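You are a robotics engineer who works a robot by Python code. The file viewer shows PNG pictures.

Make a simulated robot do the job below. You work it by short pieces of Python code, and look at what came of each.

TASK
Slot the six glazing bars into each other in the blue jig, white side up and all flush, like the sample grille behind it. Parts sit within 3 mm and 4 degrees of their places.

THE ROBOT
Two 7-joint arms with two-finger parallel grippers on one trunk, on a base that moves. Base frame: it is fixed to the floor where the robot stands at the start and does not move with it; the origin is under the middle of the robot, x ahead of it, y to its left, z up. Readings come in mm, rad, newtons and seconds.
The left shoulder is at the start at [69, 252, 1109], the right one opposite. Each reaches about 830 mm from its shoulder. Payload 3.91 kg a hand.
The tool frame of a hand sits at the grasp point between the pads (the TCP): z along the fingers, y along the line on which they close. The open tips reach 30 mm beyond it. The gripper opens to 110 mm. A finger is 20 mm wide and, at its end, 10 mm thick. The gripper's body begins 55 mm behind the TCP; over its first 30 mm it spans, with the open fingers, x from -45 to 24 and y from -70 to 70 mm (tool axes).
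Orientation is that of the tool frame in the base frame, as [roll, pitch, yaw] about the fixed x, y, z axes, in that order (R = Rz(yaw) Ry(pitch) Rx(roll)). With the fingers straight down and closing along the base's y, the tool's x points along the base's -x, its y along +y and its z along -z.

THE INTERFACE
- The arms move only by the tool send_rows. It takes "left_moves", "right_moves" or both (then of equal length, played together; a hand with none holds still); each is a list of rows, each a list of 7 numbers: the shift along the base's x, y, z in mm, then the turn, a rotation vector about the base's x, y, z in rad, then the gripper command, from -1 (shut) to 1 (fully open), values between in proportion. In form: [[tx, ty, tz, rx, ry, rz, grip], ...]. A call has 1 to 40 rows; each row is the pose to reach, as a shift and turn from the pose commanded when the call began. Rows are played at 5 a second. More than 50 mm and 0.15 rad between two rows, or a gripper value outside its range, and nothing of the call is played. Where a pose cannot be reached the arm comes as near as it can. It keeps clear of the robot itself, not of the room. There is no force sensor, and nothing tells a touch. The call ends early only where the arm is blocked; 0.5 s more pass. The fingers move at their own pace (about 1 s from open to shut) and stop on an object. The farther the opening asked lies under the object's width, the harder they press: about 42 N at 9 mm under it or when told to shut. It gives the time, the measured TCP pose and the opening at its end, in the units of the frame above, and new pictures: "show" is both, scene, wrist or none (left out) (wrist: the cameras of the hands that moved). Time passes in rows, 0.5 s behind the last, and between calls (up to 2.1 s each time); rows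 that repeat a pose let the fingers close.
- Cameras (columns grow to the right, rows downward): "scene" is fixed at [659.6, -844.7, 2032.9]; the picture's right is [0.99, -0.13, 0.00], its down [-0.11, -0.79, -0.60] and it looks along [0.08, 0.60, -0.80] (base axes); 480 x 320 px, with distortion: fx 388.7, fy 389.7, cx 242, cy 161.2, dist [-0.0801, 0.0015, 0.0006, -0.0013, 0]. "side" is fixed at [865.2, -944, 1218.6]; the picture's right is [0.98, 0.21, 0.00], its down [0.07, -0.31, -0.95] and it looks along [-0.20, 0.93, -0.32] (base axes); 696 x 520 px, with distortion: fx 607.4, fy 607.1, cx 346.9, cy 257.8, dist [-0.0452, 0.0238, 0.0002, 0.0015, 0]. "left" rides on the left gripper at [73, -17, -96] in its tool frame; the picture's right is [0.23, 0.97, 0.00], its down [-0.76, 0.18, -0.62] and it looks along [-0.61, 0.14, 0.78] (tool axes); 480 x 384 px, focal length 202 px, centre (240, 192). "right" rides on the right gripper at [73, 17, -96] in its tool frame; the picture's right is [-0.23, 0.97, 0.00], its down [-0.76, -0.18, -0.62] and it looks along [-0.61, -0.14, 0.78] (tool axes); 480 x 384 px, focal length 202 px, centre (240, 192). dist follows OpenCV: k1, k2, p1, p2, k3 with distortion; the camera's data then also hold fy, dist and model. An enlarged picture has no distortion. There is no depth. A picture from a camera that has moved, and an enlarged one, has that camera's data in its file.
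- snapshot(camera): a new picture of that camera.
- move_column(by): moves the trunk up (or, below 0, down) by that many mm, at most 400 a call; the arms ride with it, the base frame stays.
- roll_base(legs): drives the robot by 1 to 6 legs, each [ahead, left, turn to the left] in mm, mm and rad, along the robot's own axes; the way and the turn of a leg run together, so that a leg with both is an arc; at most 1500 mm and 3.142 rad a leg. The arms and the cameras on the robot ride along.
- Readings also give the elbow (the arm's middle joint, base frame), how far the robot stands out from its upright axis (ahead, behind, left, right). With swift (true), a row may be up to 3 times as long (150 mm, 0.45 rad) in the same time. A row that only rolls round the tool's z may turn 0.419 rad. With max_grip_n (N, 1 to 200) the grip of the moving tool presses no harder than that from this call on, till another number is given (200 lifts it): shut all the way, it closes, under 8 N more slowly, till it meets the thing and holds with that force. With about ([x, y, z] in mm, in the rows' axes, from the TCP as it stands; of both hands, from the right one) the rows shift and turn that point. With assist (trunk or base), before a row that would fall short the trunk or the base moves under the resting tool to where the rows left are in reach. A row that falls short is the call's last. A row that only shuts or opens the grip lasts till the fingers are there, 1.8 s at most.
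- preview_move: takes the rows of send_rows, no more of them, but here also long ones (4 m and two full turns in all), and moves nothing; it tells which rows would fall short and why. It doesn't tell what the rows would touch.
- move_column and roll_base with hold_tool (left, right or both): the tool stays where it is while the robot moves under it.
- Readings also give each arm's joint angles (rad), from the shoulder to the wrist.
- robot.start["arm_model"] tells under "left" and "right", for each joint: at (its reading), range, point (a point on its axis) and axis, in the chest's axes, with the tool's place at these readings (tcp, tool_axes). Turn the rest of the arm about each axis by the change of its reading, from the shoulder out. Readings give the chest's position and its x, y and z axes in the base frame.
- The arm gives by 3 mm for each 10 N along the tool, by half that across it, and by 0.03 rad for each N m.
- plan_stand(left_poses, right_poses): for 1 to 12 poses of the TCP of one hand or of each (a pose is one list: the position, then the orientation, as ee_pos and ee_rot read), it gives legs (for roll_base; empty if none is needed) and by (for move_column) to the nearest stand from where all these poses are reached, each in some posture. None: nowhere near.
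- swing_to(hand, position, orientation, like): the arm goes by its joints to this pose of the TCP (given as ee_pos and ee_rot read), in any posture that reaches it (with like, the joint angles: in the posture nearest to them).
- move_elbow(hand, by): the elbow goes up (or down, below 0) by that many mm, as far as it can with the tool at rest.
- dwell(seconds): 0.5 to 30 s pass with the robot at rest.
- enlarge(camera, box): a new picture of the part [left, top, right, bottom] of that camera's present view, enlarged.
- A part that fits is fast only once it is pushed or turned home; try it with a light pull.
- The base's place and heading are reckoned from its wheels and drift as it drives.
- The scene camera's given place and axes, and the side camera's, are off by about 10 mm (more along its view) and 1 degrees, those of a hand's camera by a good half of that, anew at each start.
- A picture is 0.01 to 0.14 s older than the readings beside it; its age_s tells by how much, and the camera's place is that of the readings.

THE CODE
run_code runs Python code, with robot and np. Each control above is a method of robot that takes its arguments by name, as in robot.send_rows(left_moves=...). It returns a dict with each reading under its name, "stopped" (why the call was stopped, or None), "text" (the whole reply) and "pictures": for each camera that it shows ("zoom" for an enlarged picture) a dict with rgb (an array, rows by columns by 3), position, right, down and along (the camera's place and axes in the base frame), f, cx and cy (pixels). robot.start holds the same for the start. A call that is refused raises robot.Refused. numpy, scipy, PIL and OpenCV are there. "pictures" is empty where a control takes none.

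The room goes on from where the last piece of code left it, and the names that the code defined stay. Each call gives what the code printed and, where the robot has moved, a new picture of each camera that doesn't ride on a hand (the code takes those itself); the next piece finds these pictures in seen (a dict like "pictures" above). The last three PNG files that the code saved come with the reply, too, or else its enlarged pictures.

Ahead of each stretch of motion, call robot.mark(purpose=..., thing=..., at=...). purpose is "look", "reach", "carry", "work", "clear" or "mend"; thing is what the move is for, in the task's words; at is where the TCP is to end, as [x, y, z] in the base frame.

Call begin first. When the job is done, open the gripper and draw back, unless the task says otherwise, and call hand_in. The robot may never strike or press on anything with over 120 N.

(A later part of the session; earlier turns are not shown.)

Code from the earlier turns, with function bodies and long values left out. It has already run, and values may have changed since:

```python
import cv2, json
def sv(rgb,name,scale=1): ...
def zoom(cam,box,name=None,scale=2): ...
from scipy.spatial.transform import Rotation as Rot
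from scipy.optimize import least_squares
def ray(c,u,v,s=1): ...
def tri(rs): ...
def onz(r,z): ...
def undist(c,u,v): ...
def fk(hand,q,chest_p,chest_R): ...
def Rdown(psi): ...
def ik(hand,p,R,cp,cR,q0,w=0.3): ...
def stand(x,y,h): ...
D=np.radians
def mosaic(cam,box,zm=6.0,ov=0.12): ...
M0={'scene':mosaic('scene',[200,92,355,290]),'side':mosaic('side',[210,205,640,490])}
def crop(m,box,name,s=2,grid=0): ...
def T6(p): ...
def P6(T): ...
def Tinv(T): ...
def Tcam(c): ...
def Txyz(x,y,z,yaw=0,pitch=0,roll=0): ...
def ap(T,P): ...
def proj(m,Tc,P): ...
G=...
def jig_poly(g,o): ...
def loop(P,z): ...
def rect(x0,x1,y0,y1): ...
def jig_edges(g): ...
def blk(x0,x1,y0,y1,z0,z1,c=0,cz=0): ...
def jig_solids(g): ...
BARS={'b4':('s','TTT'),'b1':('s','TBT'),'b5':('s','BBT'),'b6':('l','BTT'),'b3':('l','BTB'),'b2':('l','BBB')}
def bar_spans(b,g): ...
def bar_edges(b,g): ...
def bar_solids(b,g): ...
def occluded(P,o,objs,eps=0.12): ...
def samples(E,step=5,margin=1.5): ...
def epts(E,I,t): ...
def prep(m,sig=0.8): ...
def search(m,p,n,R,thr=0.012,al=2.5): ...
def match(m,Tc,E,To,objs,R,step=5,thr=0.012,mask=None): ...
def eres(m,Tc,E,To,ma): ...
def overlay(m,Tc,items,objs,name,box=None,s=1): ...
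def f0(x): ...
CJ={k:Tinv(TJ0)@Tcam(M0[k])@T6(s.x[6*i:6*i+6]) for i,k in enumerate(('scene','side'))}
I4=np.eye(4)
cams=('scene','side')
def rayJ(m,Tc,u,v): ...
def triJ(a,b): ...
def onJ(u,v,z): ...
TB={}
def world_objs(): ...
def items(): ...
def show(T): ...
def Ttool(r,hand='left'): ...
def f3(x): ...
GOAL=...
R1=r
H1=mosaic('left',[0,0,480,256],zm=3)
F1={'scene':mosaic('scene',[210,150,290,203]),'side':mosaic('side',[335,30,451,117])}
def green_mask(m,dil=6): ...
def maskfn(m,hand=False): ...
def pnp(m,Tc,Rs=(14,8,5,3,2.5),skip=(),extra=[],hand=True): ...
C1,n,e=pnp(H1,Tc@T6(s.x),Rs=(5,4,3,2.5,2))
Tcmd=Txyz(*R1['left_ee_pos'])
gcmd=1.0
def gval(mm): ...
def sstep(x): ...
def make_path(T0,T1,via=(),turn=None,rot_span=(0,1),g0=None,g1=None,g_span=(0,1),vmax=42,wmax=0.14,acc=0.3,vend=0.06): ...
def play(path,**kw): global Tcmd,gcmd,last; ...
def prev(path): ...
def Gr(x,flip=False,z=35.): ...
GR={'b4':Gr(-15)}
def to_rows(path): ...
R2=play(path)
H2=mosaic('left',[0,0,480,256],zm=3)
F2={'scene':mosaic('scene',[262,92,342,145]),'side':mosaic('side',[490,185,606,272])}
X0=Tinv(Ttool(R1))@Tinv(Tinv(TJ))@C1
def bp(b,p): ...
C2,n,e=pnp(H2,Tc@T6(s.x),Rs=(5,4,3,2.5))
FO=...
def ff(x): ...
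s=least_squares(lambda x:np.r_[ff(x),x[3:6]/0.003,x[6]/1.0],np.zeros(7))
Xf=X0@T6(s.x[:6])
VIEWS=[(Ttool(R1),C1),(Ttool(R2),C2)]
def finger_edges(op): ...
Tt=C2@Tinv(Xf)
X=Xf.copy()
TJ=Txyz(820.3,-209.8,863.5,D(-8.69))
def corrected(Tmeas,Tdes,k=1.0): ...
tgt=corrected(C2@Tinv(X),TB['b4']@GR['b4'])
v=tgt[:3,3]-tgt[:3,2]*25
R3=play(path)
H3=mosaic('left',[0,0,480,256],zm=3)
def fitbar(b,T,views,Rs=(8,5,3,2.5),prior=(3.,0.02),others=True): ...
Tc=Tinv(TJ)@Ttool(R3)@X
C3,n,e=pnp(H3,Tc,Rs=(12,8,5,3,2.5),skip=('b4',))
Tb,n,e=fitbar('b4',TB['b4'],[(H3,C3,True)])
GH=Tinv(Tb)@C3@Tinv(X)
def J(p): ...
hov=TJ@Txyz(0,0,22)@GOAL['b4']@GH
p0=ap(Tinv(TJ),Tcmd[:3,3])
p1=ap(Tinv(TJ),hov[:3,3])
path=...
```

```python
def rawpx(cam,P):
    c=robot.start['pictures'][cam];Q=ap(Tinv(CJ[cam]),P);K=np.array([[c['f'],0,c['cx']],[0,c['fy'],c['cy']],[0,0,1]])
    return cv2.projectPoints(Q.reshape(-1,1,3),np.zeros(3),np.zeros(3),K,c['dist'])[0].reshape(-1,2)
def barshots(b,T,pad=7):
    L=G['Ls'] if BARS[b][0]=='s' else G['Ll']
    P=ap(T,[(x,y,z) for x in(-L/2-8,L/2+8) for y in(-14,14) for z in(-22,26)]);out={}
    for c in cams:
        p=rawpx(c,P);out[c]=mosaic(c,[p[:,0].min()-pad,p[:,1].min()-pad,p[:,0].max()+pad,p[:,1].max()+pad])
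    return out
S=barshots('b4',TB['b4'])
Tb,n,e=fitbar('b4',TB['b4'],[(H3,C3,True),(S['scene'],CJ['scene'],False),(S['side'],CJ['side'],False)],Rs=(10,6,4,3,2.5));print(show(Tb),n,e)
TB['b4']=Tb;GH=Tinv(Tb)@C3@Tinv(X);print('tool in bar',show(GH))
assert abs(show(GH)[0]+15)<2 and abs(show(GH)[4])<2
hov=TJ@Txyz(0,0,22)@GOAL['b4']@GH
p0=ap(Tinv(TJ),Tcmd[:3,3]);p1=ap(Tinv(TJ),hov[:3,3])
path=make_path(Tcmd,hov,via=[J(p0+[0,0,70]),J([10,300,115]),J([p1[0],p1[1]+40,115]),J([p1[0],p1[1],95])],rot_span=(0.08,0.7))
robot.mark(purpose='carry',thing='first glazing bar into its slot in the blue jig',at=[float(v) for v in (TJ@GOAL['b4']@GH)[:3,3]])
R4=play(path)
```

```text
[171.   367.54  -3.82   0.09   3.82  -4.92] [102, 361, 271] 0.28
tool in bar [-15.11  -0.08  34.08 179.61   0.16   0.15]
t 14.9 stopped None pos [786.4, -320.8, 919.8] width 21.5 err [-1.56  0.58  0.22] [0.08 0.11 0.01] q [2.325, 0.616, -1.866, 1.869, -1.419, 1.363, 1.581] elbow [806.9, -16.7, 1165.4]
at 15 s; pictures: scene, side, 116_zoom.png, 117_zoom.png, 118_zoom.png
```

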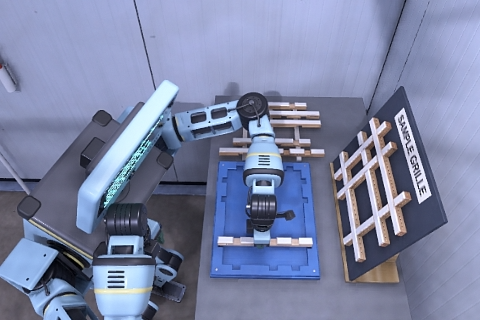

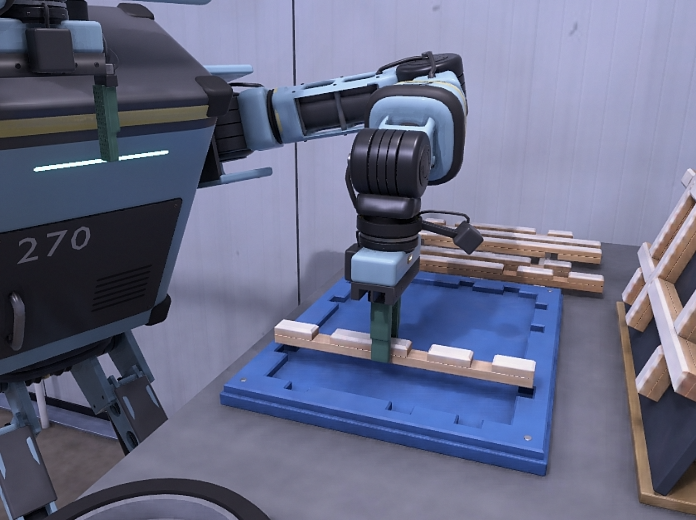

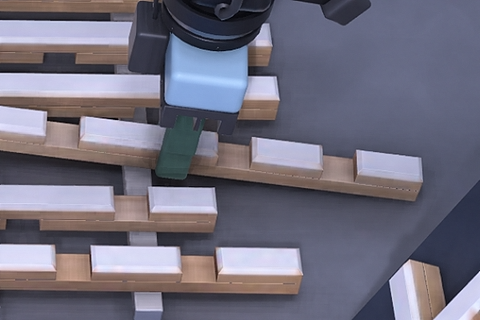

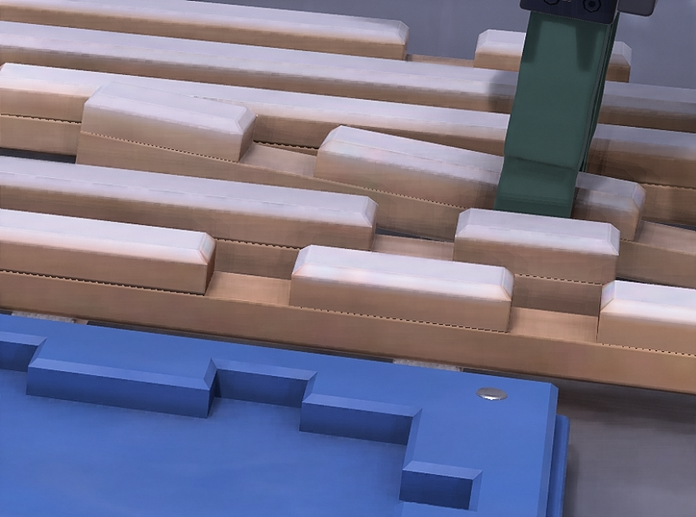

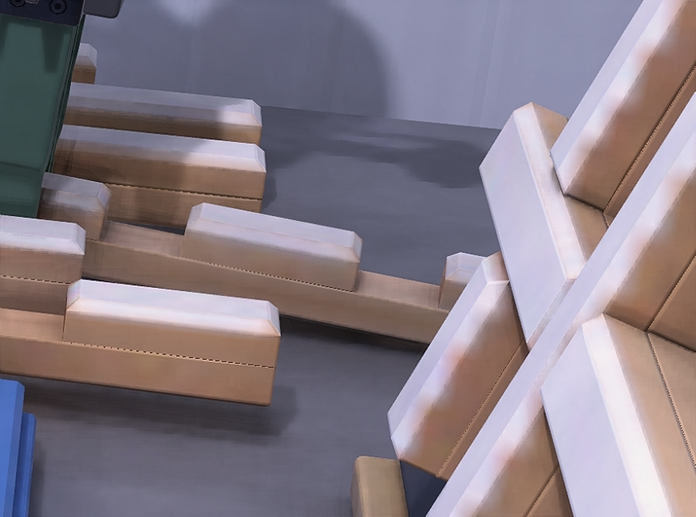

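```python
def measure(b,T,Rs=(14,9,6,4,3,2.5),show_=True):
    global S
    S=barshots(b,T)
    Tb,n,e=fitbar(b,T,[(S['scene'],CJ['scene'],False),(S['side'],CJ['side'],False)],Rs=Rs)
    TB[b]=Tb;L=G['Ls'] if BARS[b][0]=='s' else G['Ll'];d=Tinv(GOAL[b])@Tb
    print(b,'off goal',show(d),'ends',ap(d,[-L/2,0,0])-[-L/2,0,0],ap(d,[L/2,0,0])-[L/2,0,0],n,e)
    if show_:
        overlay(S['scene'],CJ['scene'],items(),world_objs(),'a.png',None,min(2.2,1000/S['scene']['rgb'].shape[0]))
        overlay(S['side'],CJ['side'],items(),world_objs(),'b.png',None,min(1,1500/S['side']['rgb'].shape[1],1000/S['side']['rgb'].shape[0]))
    return Tb
Tb=measure('b4',Tinv(TJ)@Tcmd@Tinv(GH))
```

```text
b4 off goal [-0.78 -1.02 20.82 -2.35  0.11  0.24] ends [-0.78 -1.66 21.1 ] [-0.78 -0.38 20.54] [338, 347] 0.45
at 15 s; pictures: a.png, b.png
```

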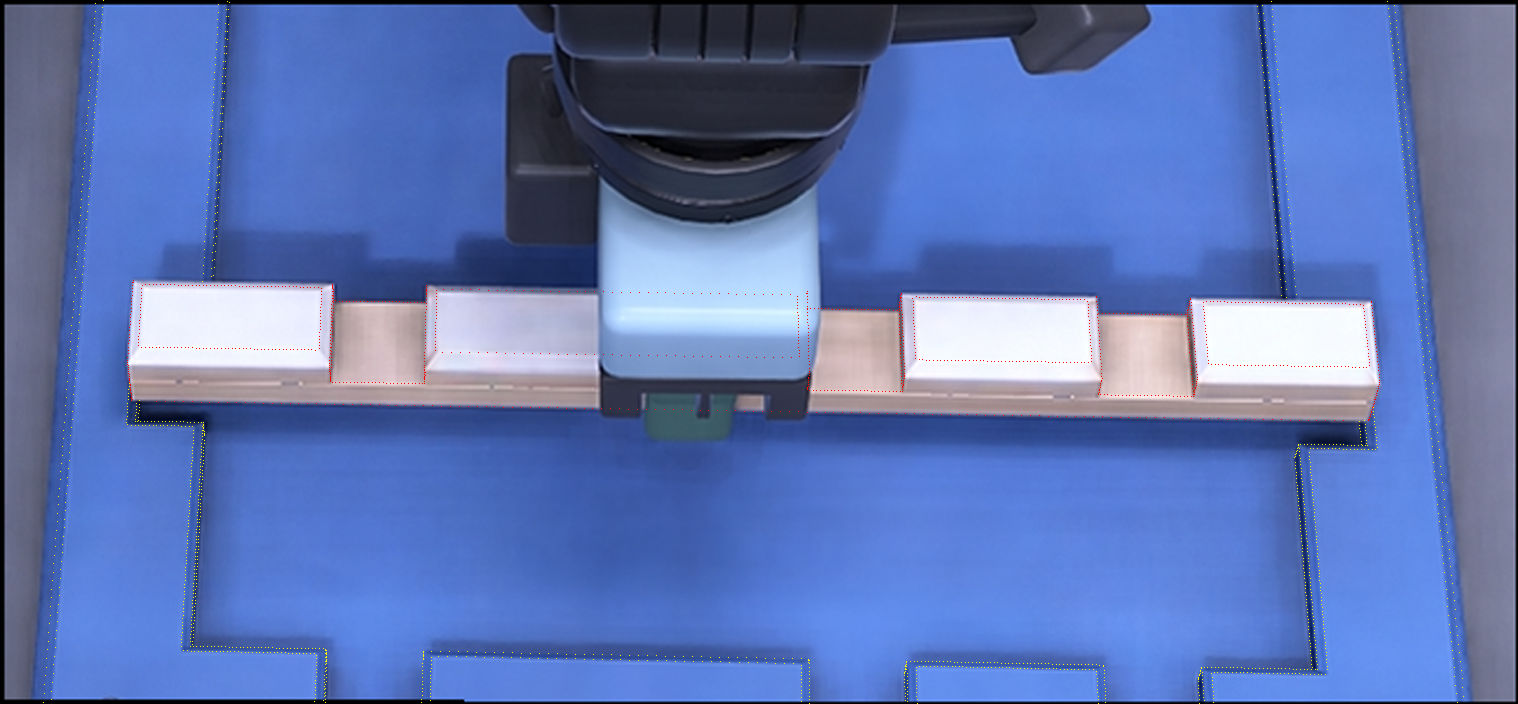

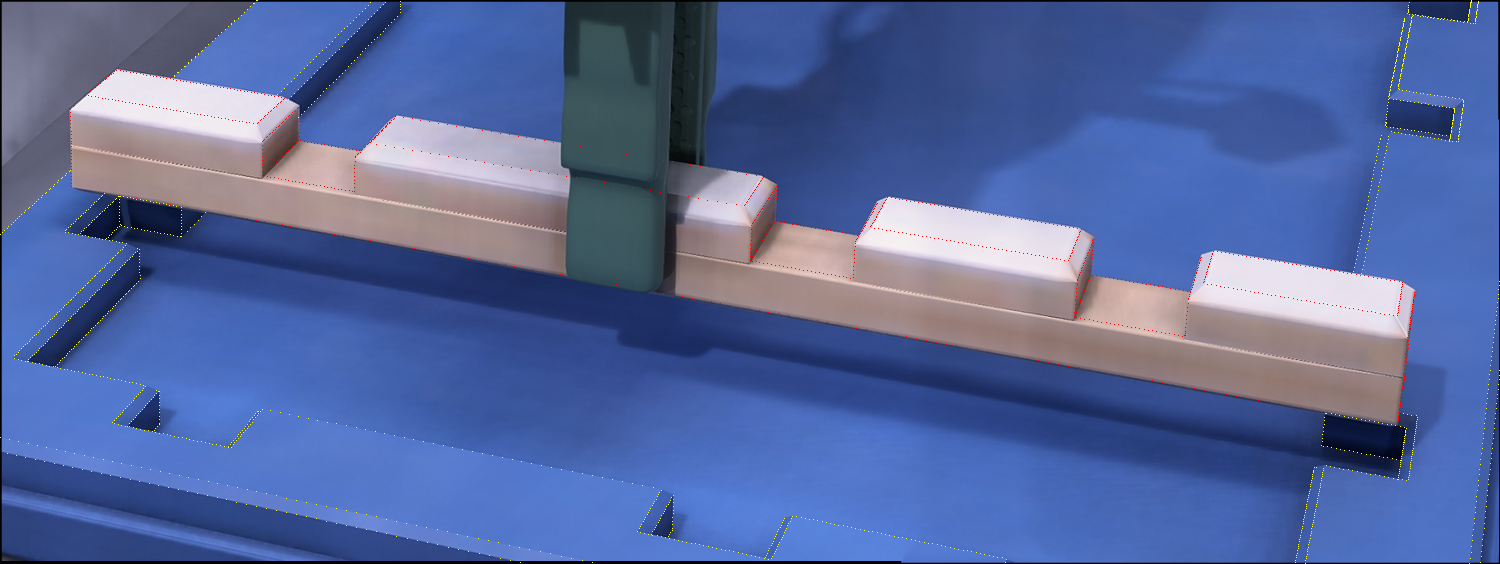

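```python
H4=mosaic('left',[0,0,480,256],zm=3)
Tc=Tb@GH@X
Tc=Tinv(TJ)@Txyz(-0.8,-0.5,-1)@Tcmd@X
C4,n,e=pnp(H4,Tc,Rs=(12,8,5,3,2.5),skip=('b4',),extra=[(Tb,bar_solids('b4',G))]);print(show(C4@Tinv(X)),n,e,'cmd',show(Tinv(TJ)@Tcmd))
print('bar by hand cam',show(Tinv(GOAL['b4'])@C4@Tinv(X)@Tinv(GH)))
overlay(H4,C4,items(),world_objs(),'a.png',None,1)
W_=S['side']['rgb'].shape[1];print(S['side']['rgb'].shape)
overlay(S['side'],CJ['side'],items(),world_objs(),'b.png',[50,50,450,300],4)
crop(S['side'],[50,50,450,300],'c.png',4)
```

```text
[ -16.44 -116.38   55.38 -179.83    0.04    0.54] 194 0.3720067760481678 cmd [ -15.11 -115.18   56.08  179.61    0.16    0.15]
bar by hand cam [-1.27 -0.77 21.33  0.56 -0.12  0.39]
(656, 1746, 3)
at 15 s; pictures: a.png, b.png, c.png
```

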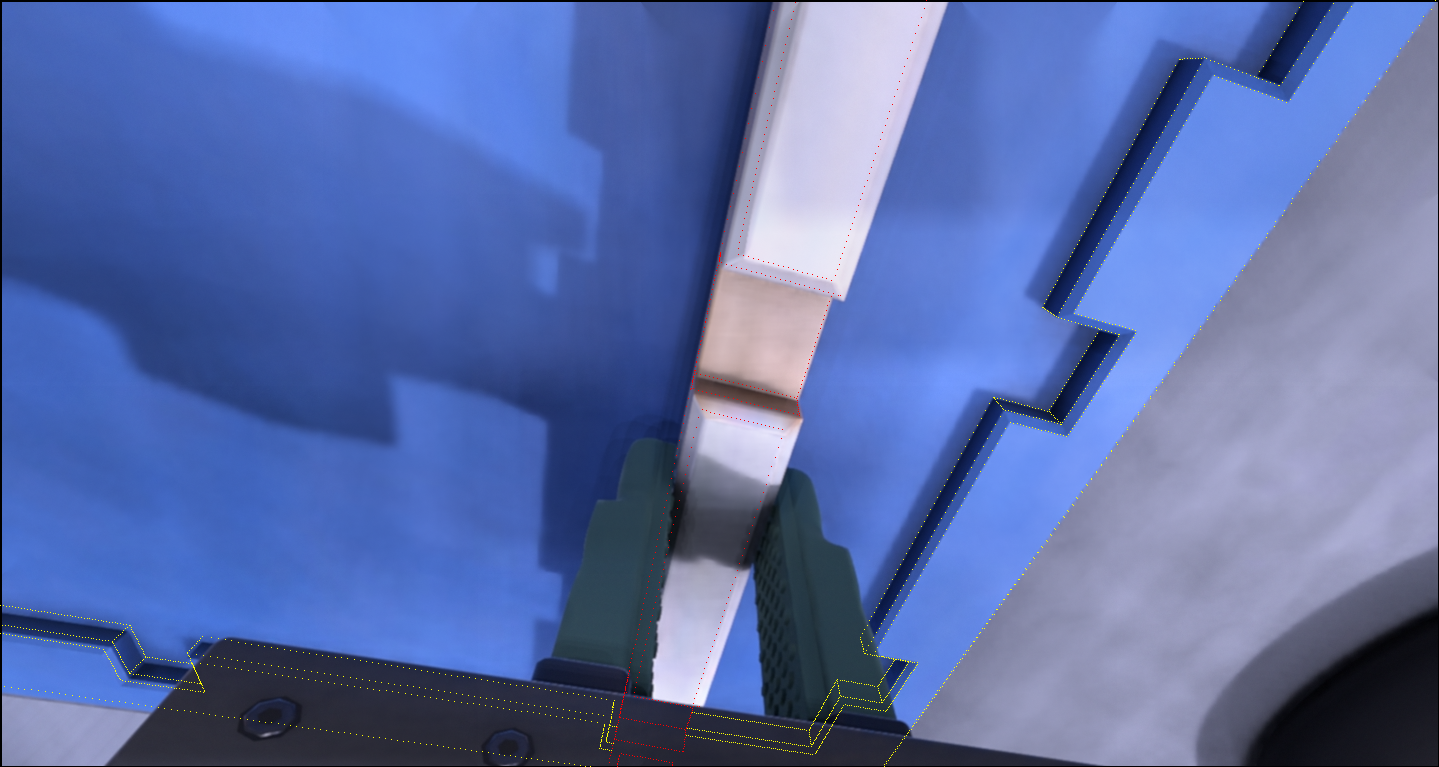

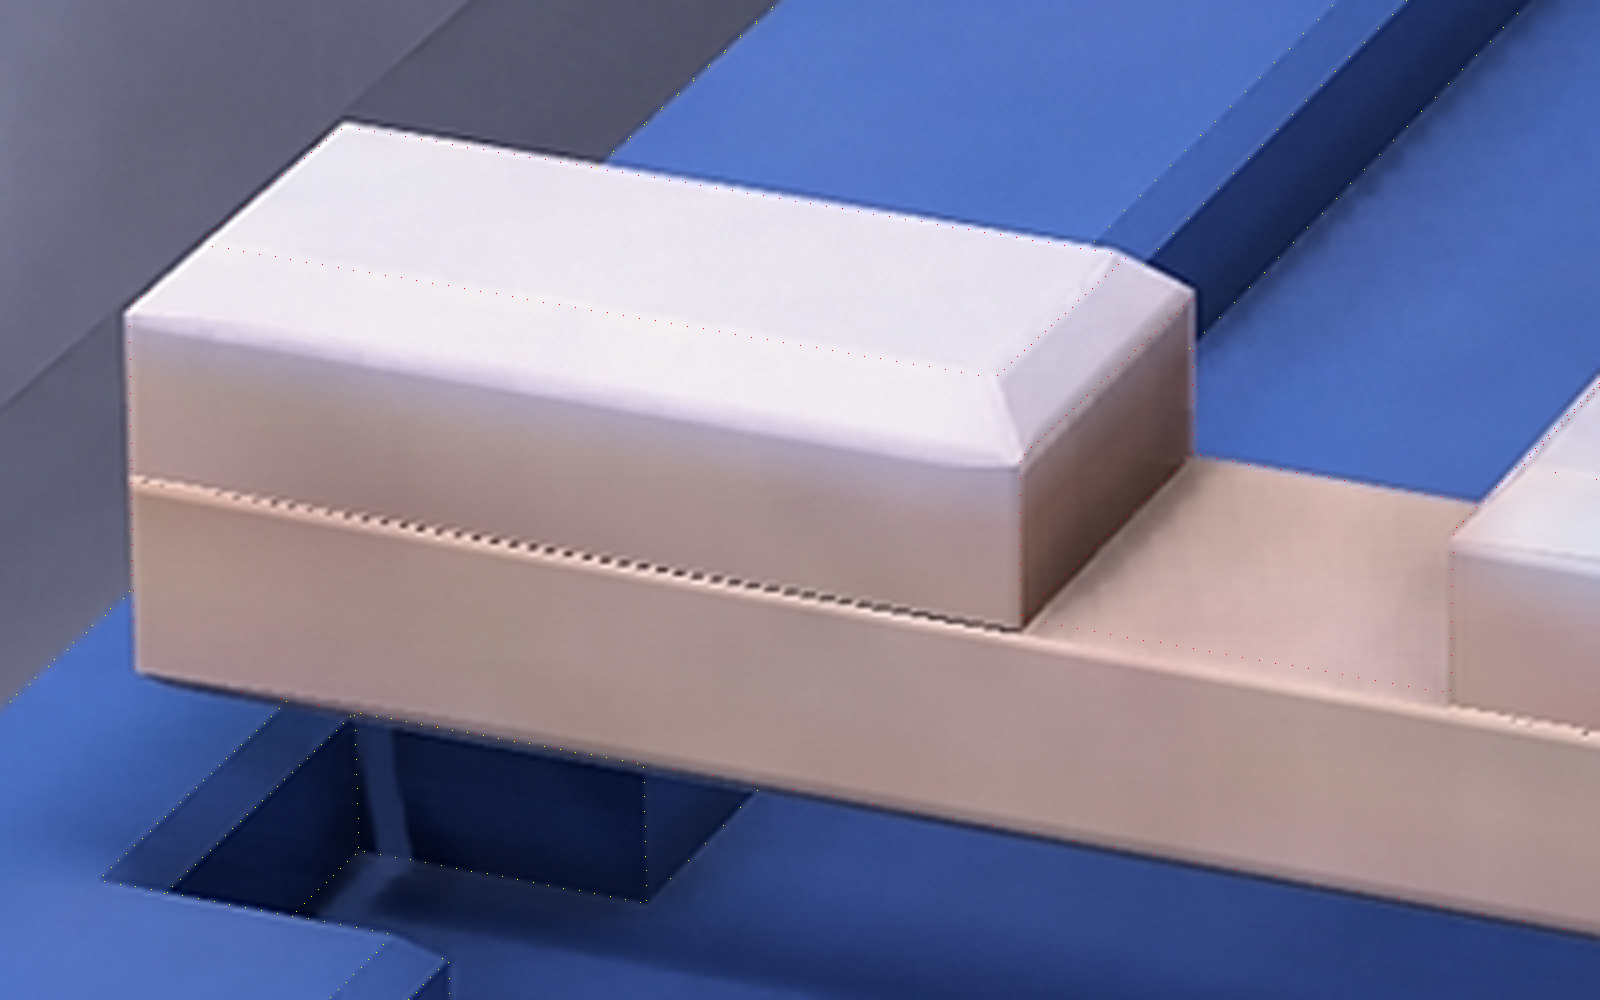

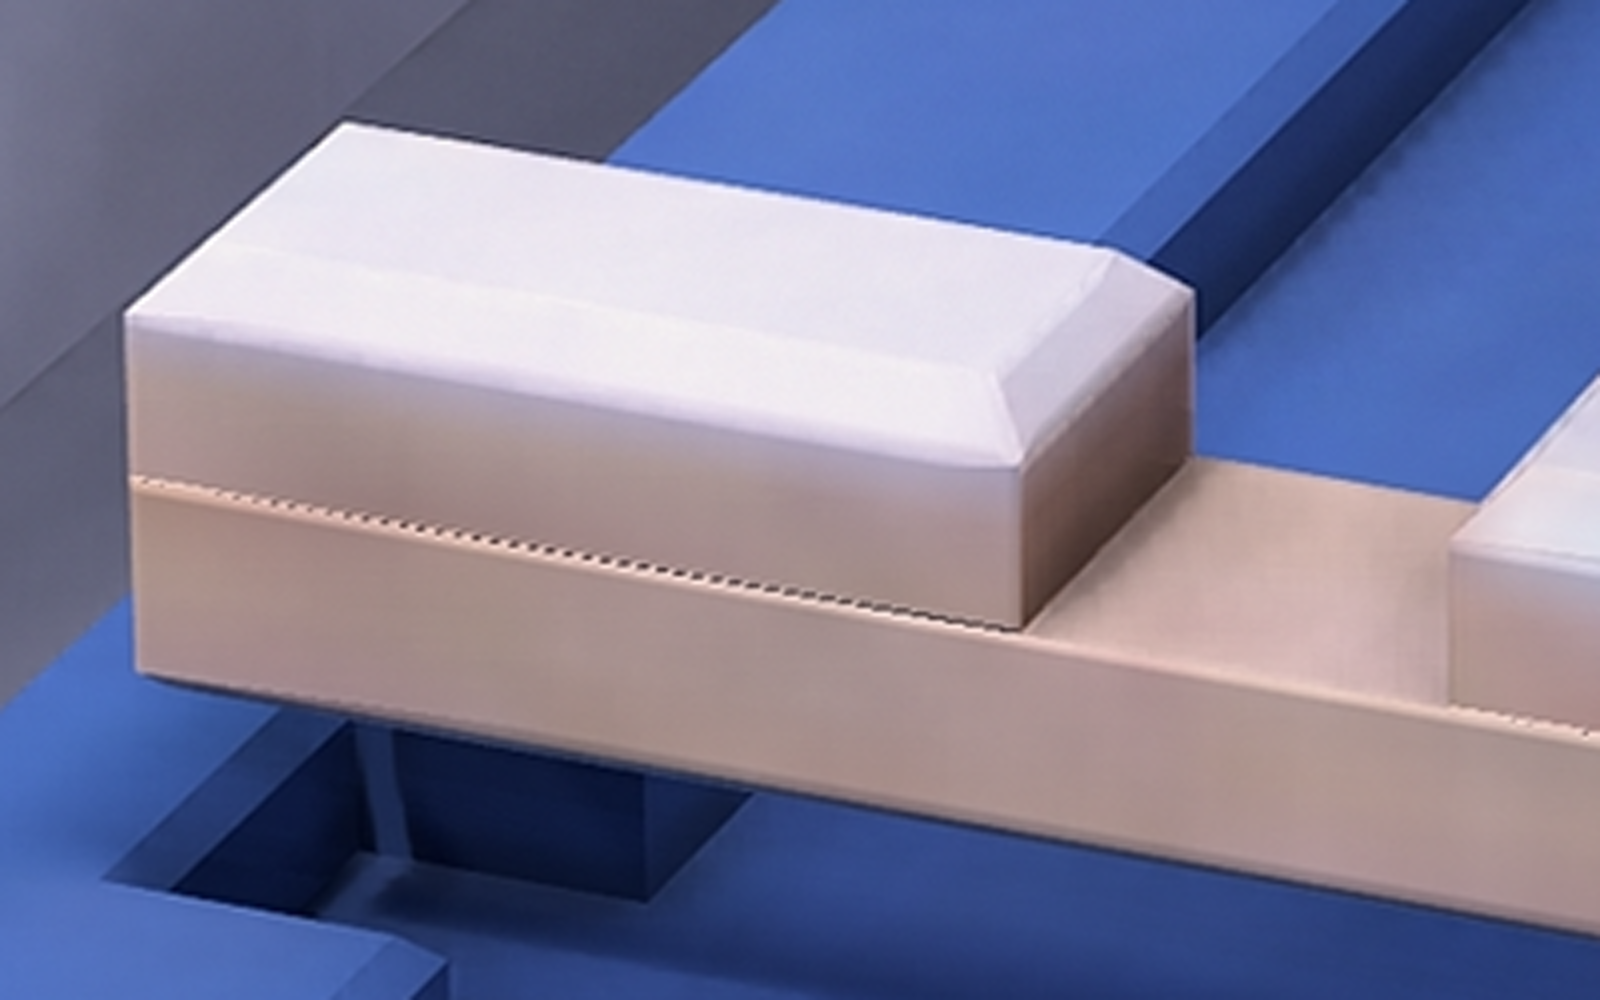

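```python
G.update(hm=11.4,rb=0.3)
def bar_edges(b,g):
    L,top,bot=bar_spans(b,g);w=g['w']/2;h=g['h'];cb=g['cb'];cz=g['cz'];hm=g['hm'];rb=g['rb'];E=[]
    for x0,x1 in top:
        E+=list(loop(rect(x0+cb,x1-cb,-w+cb,w-cb),h))
        E+=[[(x,-w,h-cz),(x,w,h-cz)] for x in (x0,x1)]
        E+=[[(x,y,hm),(x,y,h-cz)] for x in (x0,x1) for y in (-w,w)]
        E+=[[(x,y,h-cz),(x+sx*cb,y-np.sign(y)*cb,h)] for x,sx in ((x0,1),(x1,-1)) for y in (-w,w)]
    for i in range(len(top)-1):
        E+=[[(x,-w,hm),(x,w,hm)] for x in (top[i][1],top[i+1][0])]
    for x0,x1 in bot:
        E+=list(loop(rect(x0,x1,-w+rb,w-rb),rb))
        E+=[[(x,y,0),(x,y,hm)] for x in (x0,x1) for y in (-w,w)]
    return np.array(E,float)
def bar_solids(b,g):
    L,top,bot=bar_spans(b,g);w=g['w']/2;h=g['h'];hm=g['hm'];rb=g['rb']
    return [blk(x0,x1,-w,w,hm-.3,h,g['cb'],g['cz']) for x0,x1 in top]+[blk(x0,x1,-w+rb,w-rb,rb,hm) for x0,x1 in bot]
def rob(r,c): return np.sign(r)*c*np.sqrt(np.log1p((r/c)**2))
G.update(w=22.,h=23.,cb=2.7,cz=3.0)
ck='w h cb cz hm nw Ls Ll'.split();ob5=['b1','b2','b3','b5','b6']
for o in ob5: TB[o][2,3]=-2.0
Th=Txyz(*TB['b4'][:3,3],D(0.24));dz=0
for R in (5,3.5,2.5,2.5):
    TB['b4']=Th;ob=world_objs();EJ=jig_edges(G)
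    V=[(H2,C2,True,ob5+['J']),(H3,C3,True,ob5+['J']),(H4,C4,True,['b4','J']),(M0['scene'],CJ['scene'],False,ob5),(M0['side'],CJ['side'],False,ob5),(S['scene'],CJ['scene'],False,['b4']),(S['side'],CJ['side'],False,['b4'])]
    MS=[{o:match(m,Tc,EJ if o=='J' else bar_edges(o,G),I4 if o=='J' else TB[o],ob,R*(0.7 if m['cam']=='scene' else 1),step=3,thr=0.02,mask=maskfn(m,h)) for o in os_} for m,Tc,h,os_ in V]
    def f(x):
        g=dict(G);g.update({k:G[k]+x[24+i] for i,k in enumerate(ck)});r=[];Tn=Th@T6(x[18:24])
        for i,((m,Tc,h,os_),ms) in enumerate(zip(V,MS)):
            if i<3: Tc=Tc@T6(x[6*i:6*i+6])
            for o in os_:
                r.append(eres(m,Tc,EJ if o=='J' else bar_edges(o,g),I4 if o=='J' else (Tn if o=='b4' else Txyz(0,x[-2],x[-1])@TB[o]),ms[o]))
        return np.r_[rob(np.concatenate(r),0.5),Tn[2,1]/0.001]
    s=least_squares(f,np.zeros(26+len(ck)),x_scale='jac',max_nfev=12)
    C2,C3,C4=[C@T6(s.x[6*i:6*i+6]) for i,C in enumerate((C2,C3,C4))];Th=Th@T6(s.x[18:24])
    for o in ob5: TB[o]=Txyz(0,s.x[-2],s.x[-1])@TB[o]
    G.update({k:float(G[k]+s.x[24+i]) for i,k in enumerate(ck)})
    print(np.median(abs(s.fun)),{k:round(G[k],2) for k in ck},show(TB['b6']),show(Tinv(GOAL['b4'])@Th))
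TB['b4']=Th
print('tool in bar',show(Tinv(Th)@C4@Tinv(X)),'tool',show(C4@Tinv(X)))
```

```text
0.2520456545277018 {'w': 22.34, 'h': 22.91, 'cb': 2.59, 'cz': 2.79, 'hm': 11.23, 'nw': 22.65, 'Ls': 299.88, 'Ll': 399.85} [ 30.05 265.18  -1.99  -0.     0.01   0.  ] [-0.74 -0.8  20.74 -0.02  0.1   0.22]
0.24778644928482502 {'w': 22.34, 'h': 22.91, 'cb': 2.6, 'cz': 2.76, 'hm': 11.25, 'nw': 22.63, 'Ls': 299.89, 'Ll': 399.85} [ 30.05 265.2   -2.    -0.     0.01   0.  ] [-0.76 -0.65 20.66 -0.02  0.11  0.24]
0.23119426456599945 {'w': 22.35, 'h': 22.91, 'cb': 2.59, 'cz': 2.73, 'hm': 11.24, 'nw': 22.64, 'Ls': 299.89, 'Ll': 399.85} [ 30.05 265.18  -1.99  -0.     0.01   0.  ] [-0.76 -0.66 20.67 -0.03  0.12  0.24]
0.23274436694980982 {'w': 22.35, 'h': 22.9, 'cb': 2.59, 'cz': 2.73, 'hm': 11.24, 'nw': 22.64, 'Ls': 299.89, 'Ll': 399.84} [ 30.05 265.18  -1.99  -0.     0.01   0.  ] [-0.76 -0.66 20.67 -0.03  0.12  0.25]
tool in bar [-15.37  -0.38  34.19 179.92   0.11   0.16] tool [ -16.06 -116.2    54.89  179.89    0.23    0.41]
at 15 s; pictures: none, as the robot has not moved
```

```python
def seat_path(b,Tb,press=2.5,zfirst=None):
    GHc=Tinv(TJ@Tb)@Tcmd   # commanded tool pose in the bar's frame
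    d=Tinv(GOAL[b])@Tb;z0=d[2,3]
    # keep the present roll about the bar's axis: the pads set it
    Tg=GOAL[b]@Txyz(0,0,0,0,0,Rot.from_matrix(d[:3,:3]).as_euler('xyz')[0])
    zs=[z0-3,z0-7]+list(np.linspace(z0-7,-press,max(3,int(np.ceil((z0-7+press)/5))+1))[1:])
    return [(TJ@Txyz(0,0,z)@Tg@GHc,gcmd) for z in zs]
path=seat_path('b4',Th)
for T,g in path: print(show(Tinv(TJ)@T))
R5=play(path)
def fitbar(b,T,views,Rs=(8,5,3,2.5),prior=(3.,0.02),rollw=0.002):
    E=bar_edges(b,G);T00=T.copy();mks=[maskfn(m,h) for m,_,h in views]
    for R in Rs:
        ob=[(T,bar_solids(b,G)),(I4,jig_solids(G))]+[(TB[o],bar_solids(o,G)) for o in TB if o!=b]
        ms=[match(m,Tc,E,T,ob,R*(0.7 if m['cam']=='scene' else 1),step=2.5,thr=0.02,mask=mk) for (m,Tc,h),mk in zip(views,mks)]
        def f(x):
            Tn=T@T6(x);d=P6(Tinv(T00)@Tn)
            return np.r_[rob(np.concatenate([eres(m,Tc,E,Tn,ma) for (m,Tc,h),ma in zip(views,ms)]),max(0.4,R/6)),d[:3]/prior[0],d[3:]/prior[1],Tn[2,1]/rollw]
        s=least_squares(f,np.zeros(6),x_scale='jac');T=T@T6(s.x)
    return T,[len(ma['I']) for ma in ms],round(float(np.median(abs(s.fun))),2)
Tb=measure('b4',GOAL['b4'],Rs=(8,5,3,2.5))
```

```text
[ -14.42 -114.46   53.05  179.61    0.04   -0.1 ]
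[ -14.42 -114.46   49.05  179.61    0.04   -0.1 ]
[ -14.42 -114.46   45.01  179.61    0.04   -0.1 ]
[ -14.42 -114.46   40.97  179.61    0.04   -0.1 ]
[ -14.42 -114.46   36.93  179.61    0.04   -0.1 ]
[ -14.42 -114.46   32.88  179.61    0.04   -0.1 ]
t 16.3 stopped None pos [787.5, -320.4, 902.6] width 21.5 err [-1.26  0.37  6.22] [ 0.04 -0.57  0.02] q [2.297, 0.614, -1.881, 1.873, -1.466, 1.339, 1.587] elbow [808.3, -18.8, 1156.1]
b4 off goal [ 0.73 -0.14  1.9   0.01 -0.36 -0.67] ends [0.74 1.61 0.97] [ 0.72 -1.89  2.83] [280, 187] 0.44
at 16 s; pictures: scene, side, a.png, b.png
```

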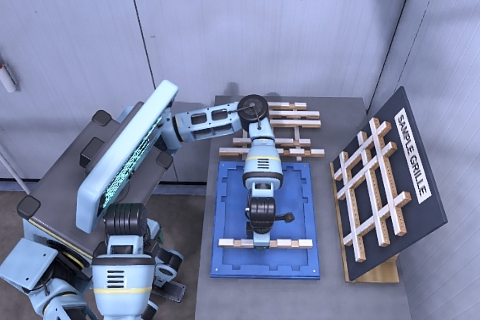

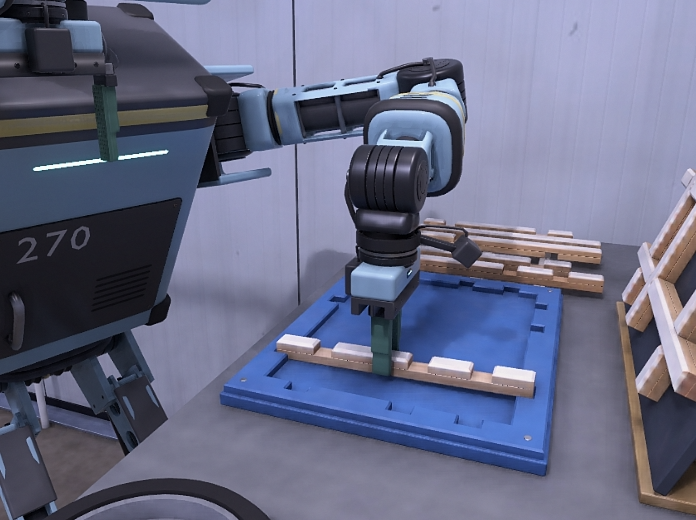

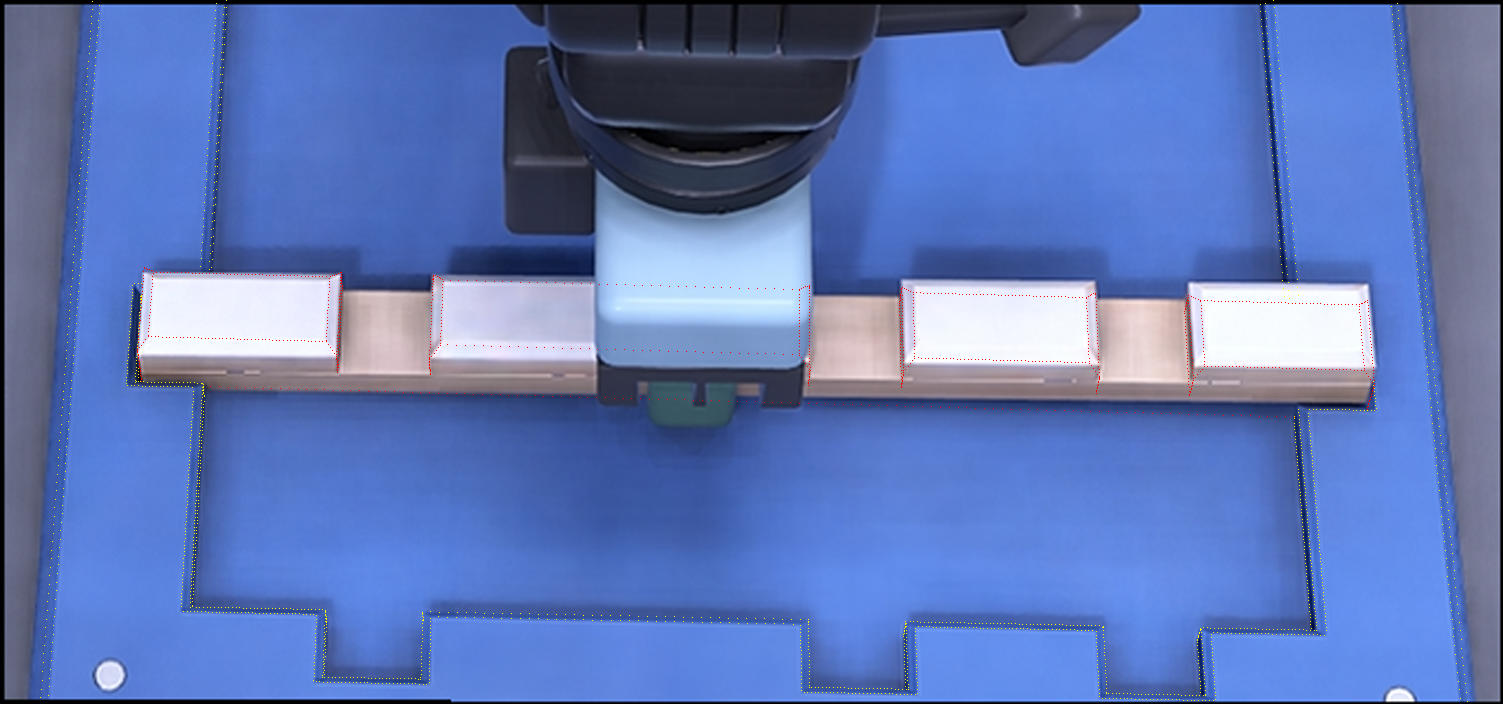

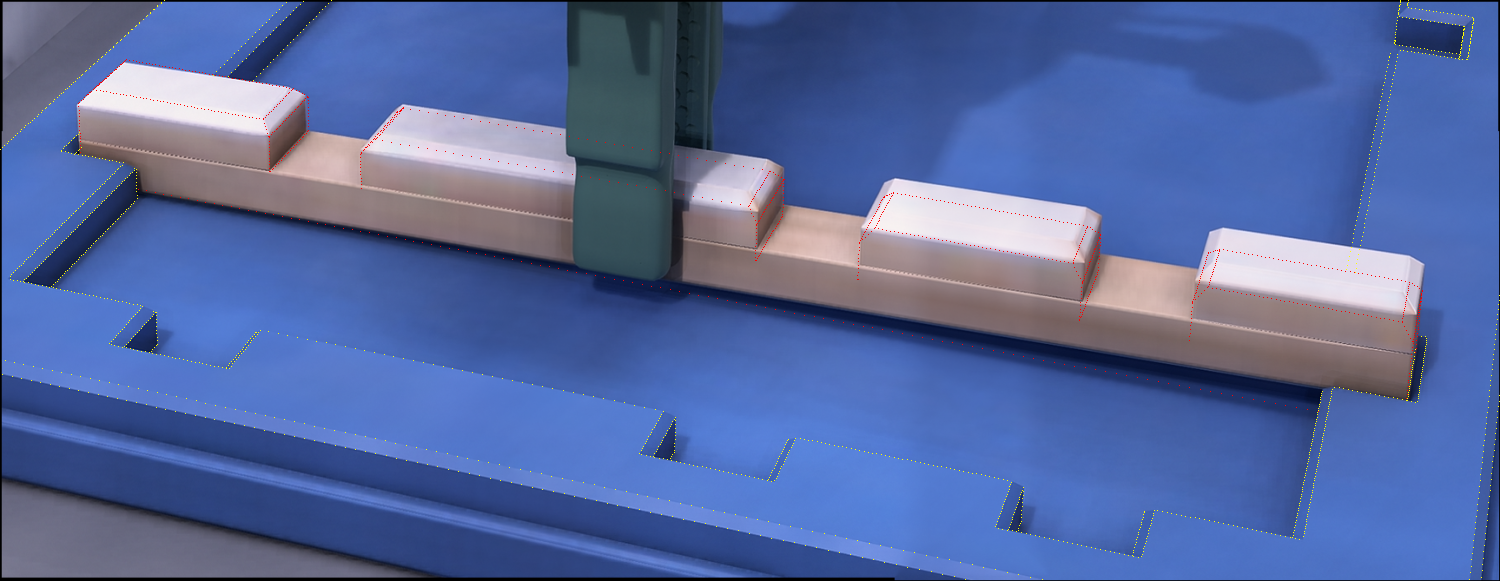

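```python
vw=lambda:[(S['scene'],CJ['scene'],False),(S['side'],CJ['side'],False)]
def report(b,Tb,n=None,e=None):
    L=G['Ls'] if BARS[b][0]=='s' else G['Ll'];d=Tinv(GOAL[b])@Tb
    print(b,'off goal',show(d),'ends',ap(d,[-L/2,0,0])-[-L/2,0,0],ap(d,[L/2,0,0])-[L/2,0,0],n,e)
Tb,n,e=fitbar('b4',GOAL['b4']@Txyz(0.7,0,4.3,0,D(-1.3)),vw(),Rs=(6,4,3,2.5));report('b4',Tb,n,e);TB['b4']=Tb
H5=mosaic('left',[0,0,480,256],zm=3)
C5,n,e=pnp(H5,Txyz(1,0.5,-16.5)@C4,Rs=(12,8,5,3,2.5));print('tool',show(C5@Tinv(X)),n,e,'in bar',show(Tinv(Tb)@C5@Tinv(X)))
overlay(S['side'],CJ['side'],items(),world_objs(),'a.png',[1350,230,1730,520],4)
w_=S['scene']['rgb'].shape[1]
crop(S['scene'],[w_-160,110,w_-30,210],'b.png',10);crop(S['scene'],[40,100,170,200],'c.png',10)
```

```text
b4 off goal [ 0.91  0.62  4.13 -0.05 -1.29  0.07] ends [0.95 0.44 0.75] [0.88 0.8  7.5 ] [312, 335] 0.3
tool [ -14.91 -115.03   38.11  179.87   -0.62    0.02] 240 0.35750524798724914 in bar [-15.06  -0.55  34.33 179.92   0.67  -0.05]
at 16 s; pictures: a.png, b.png, c.png
```

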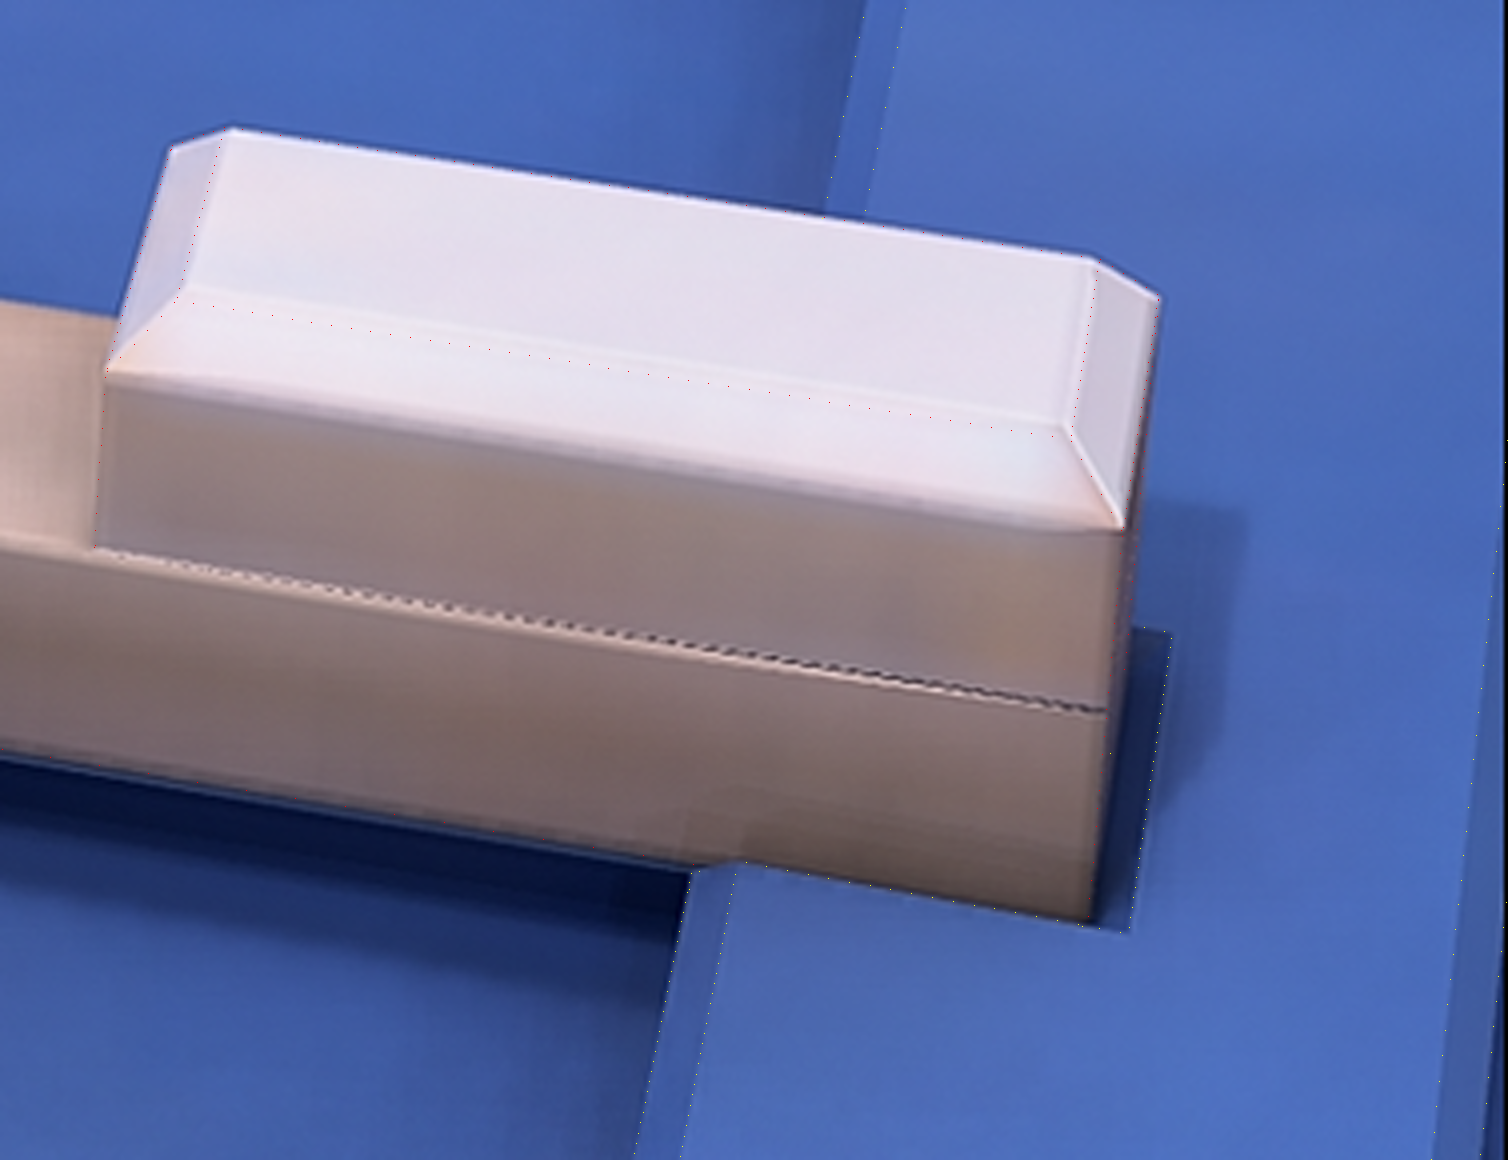

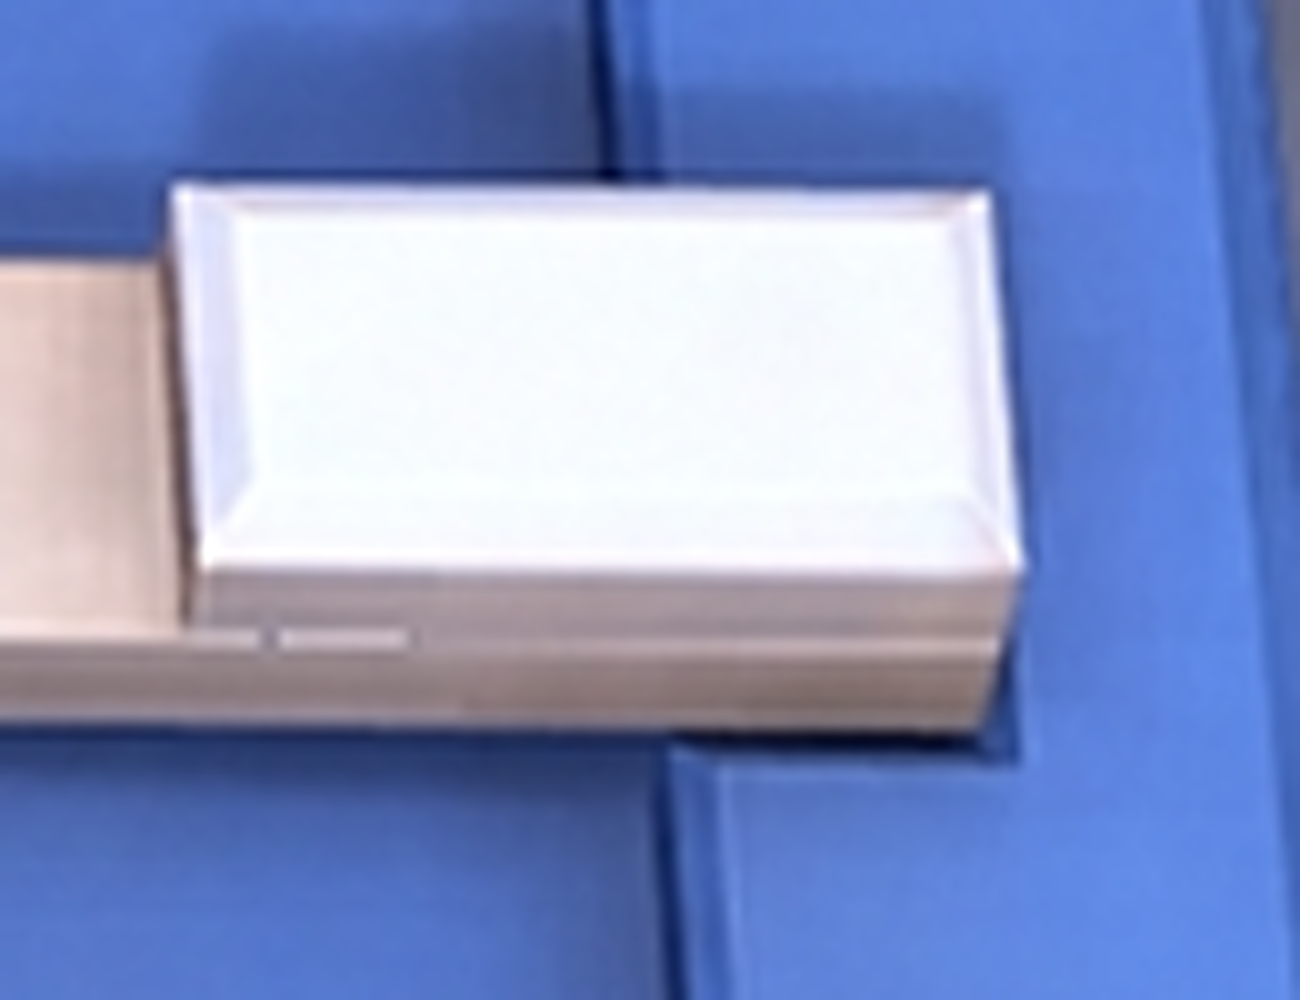

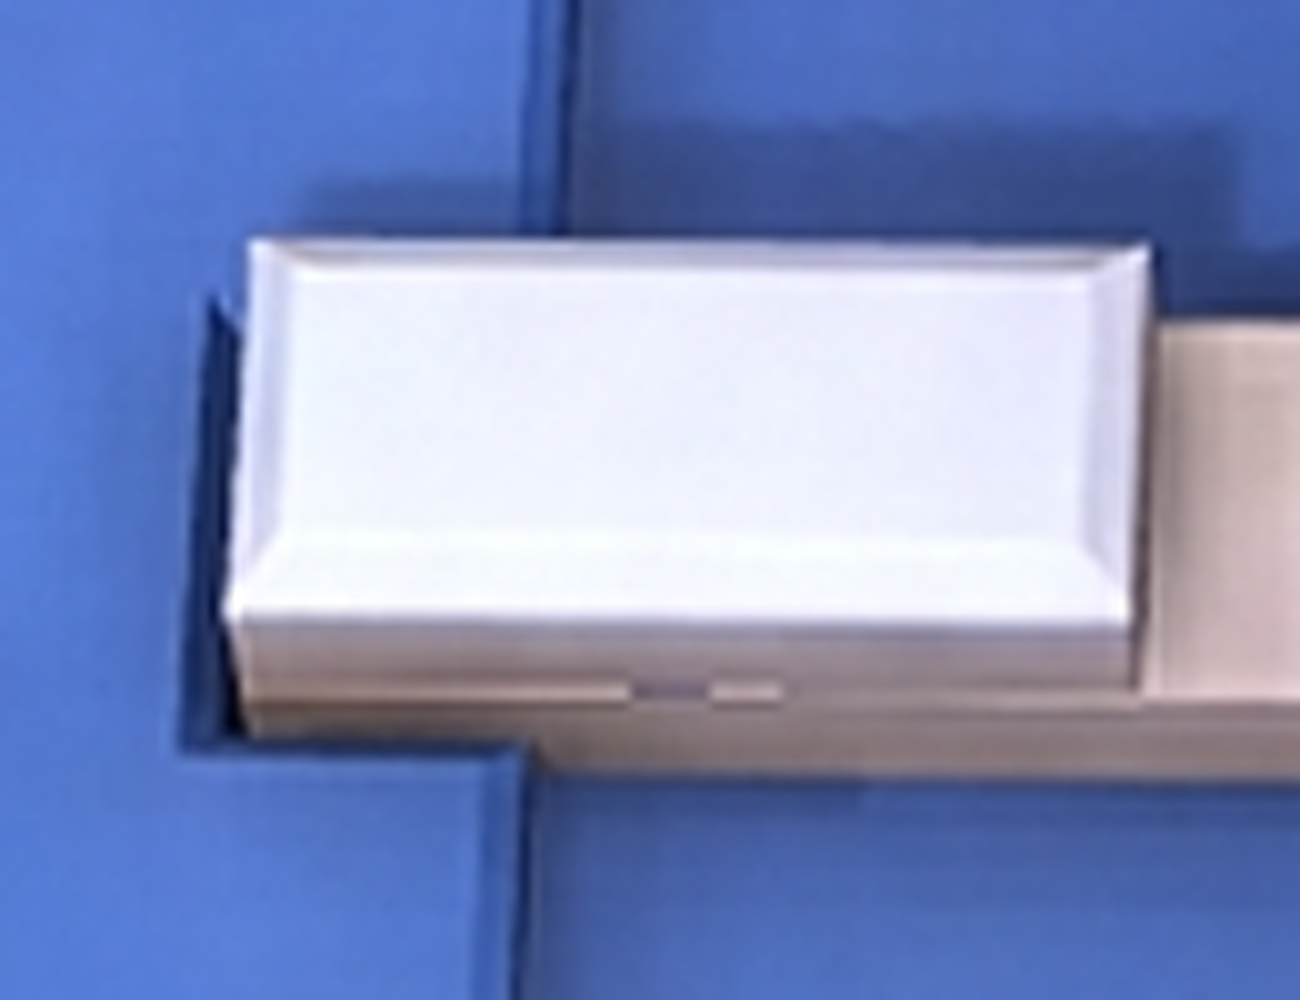

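```python
def shiftJ(T,du,dv,dz):
    T=T.copy();T[:3,3]+=TJ[:3,:3]@[du,dv,dz];return T
robot.mark(purpose='work',thing='press the first glazing bar home in the jig',at=[float(v) for v in shiftJ(Tcmd,-.9,-.7,2)[:3,3]])
path=[(shiftJ(Tcmd,-1.2,-0.9,3.0),gcmd),(shiftJ(Tcmd,-1.1,-0.8,1.5),gcmd),(shiftJ(Tcmd,-0.9,-0.7,-0.5),gcmd)]
R6=play(path)
Tb=measure('b4',GOAL['b4'],Rs=(8,5,3,2.5))
```

```text
t 17.1 stopped None pos [787.5, -321.0, 900.1] width 21.5 err [-0.26  0.33  4.22] [0.01 0.42 0.02] q [2.288, 0.614, -1.878, 1.864, -1.454, 1.337, 1.578] elbow [807.7, -18.3, 1156.6]
b4 off goal [-0.4  -0.11  0.58 -0.07  0.08  0.13] ends [-0.4  -0.44  0.8 ] [-0.4   0.22  0.36] [300, 335] 0.28
at 17 s; pictures: scene, side, a.png, b.png
```

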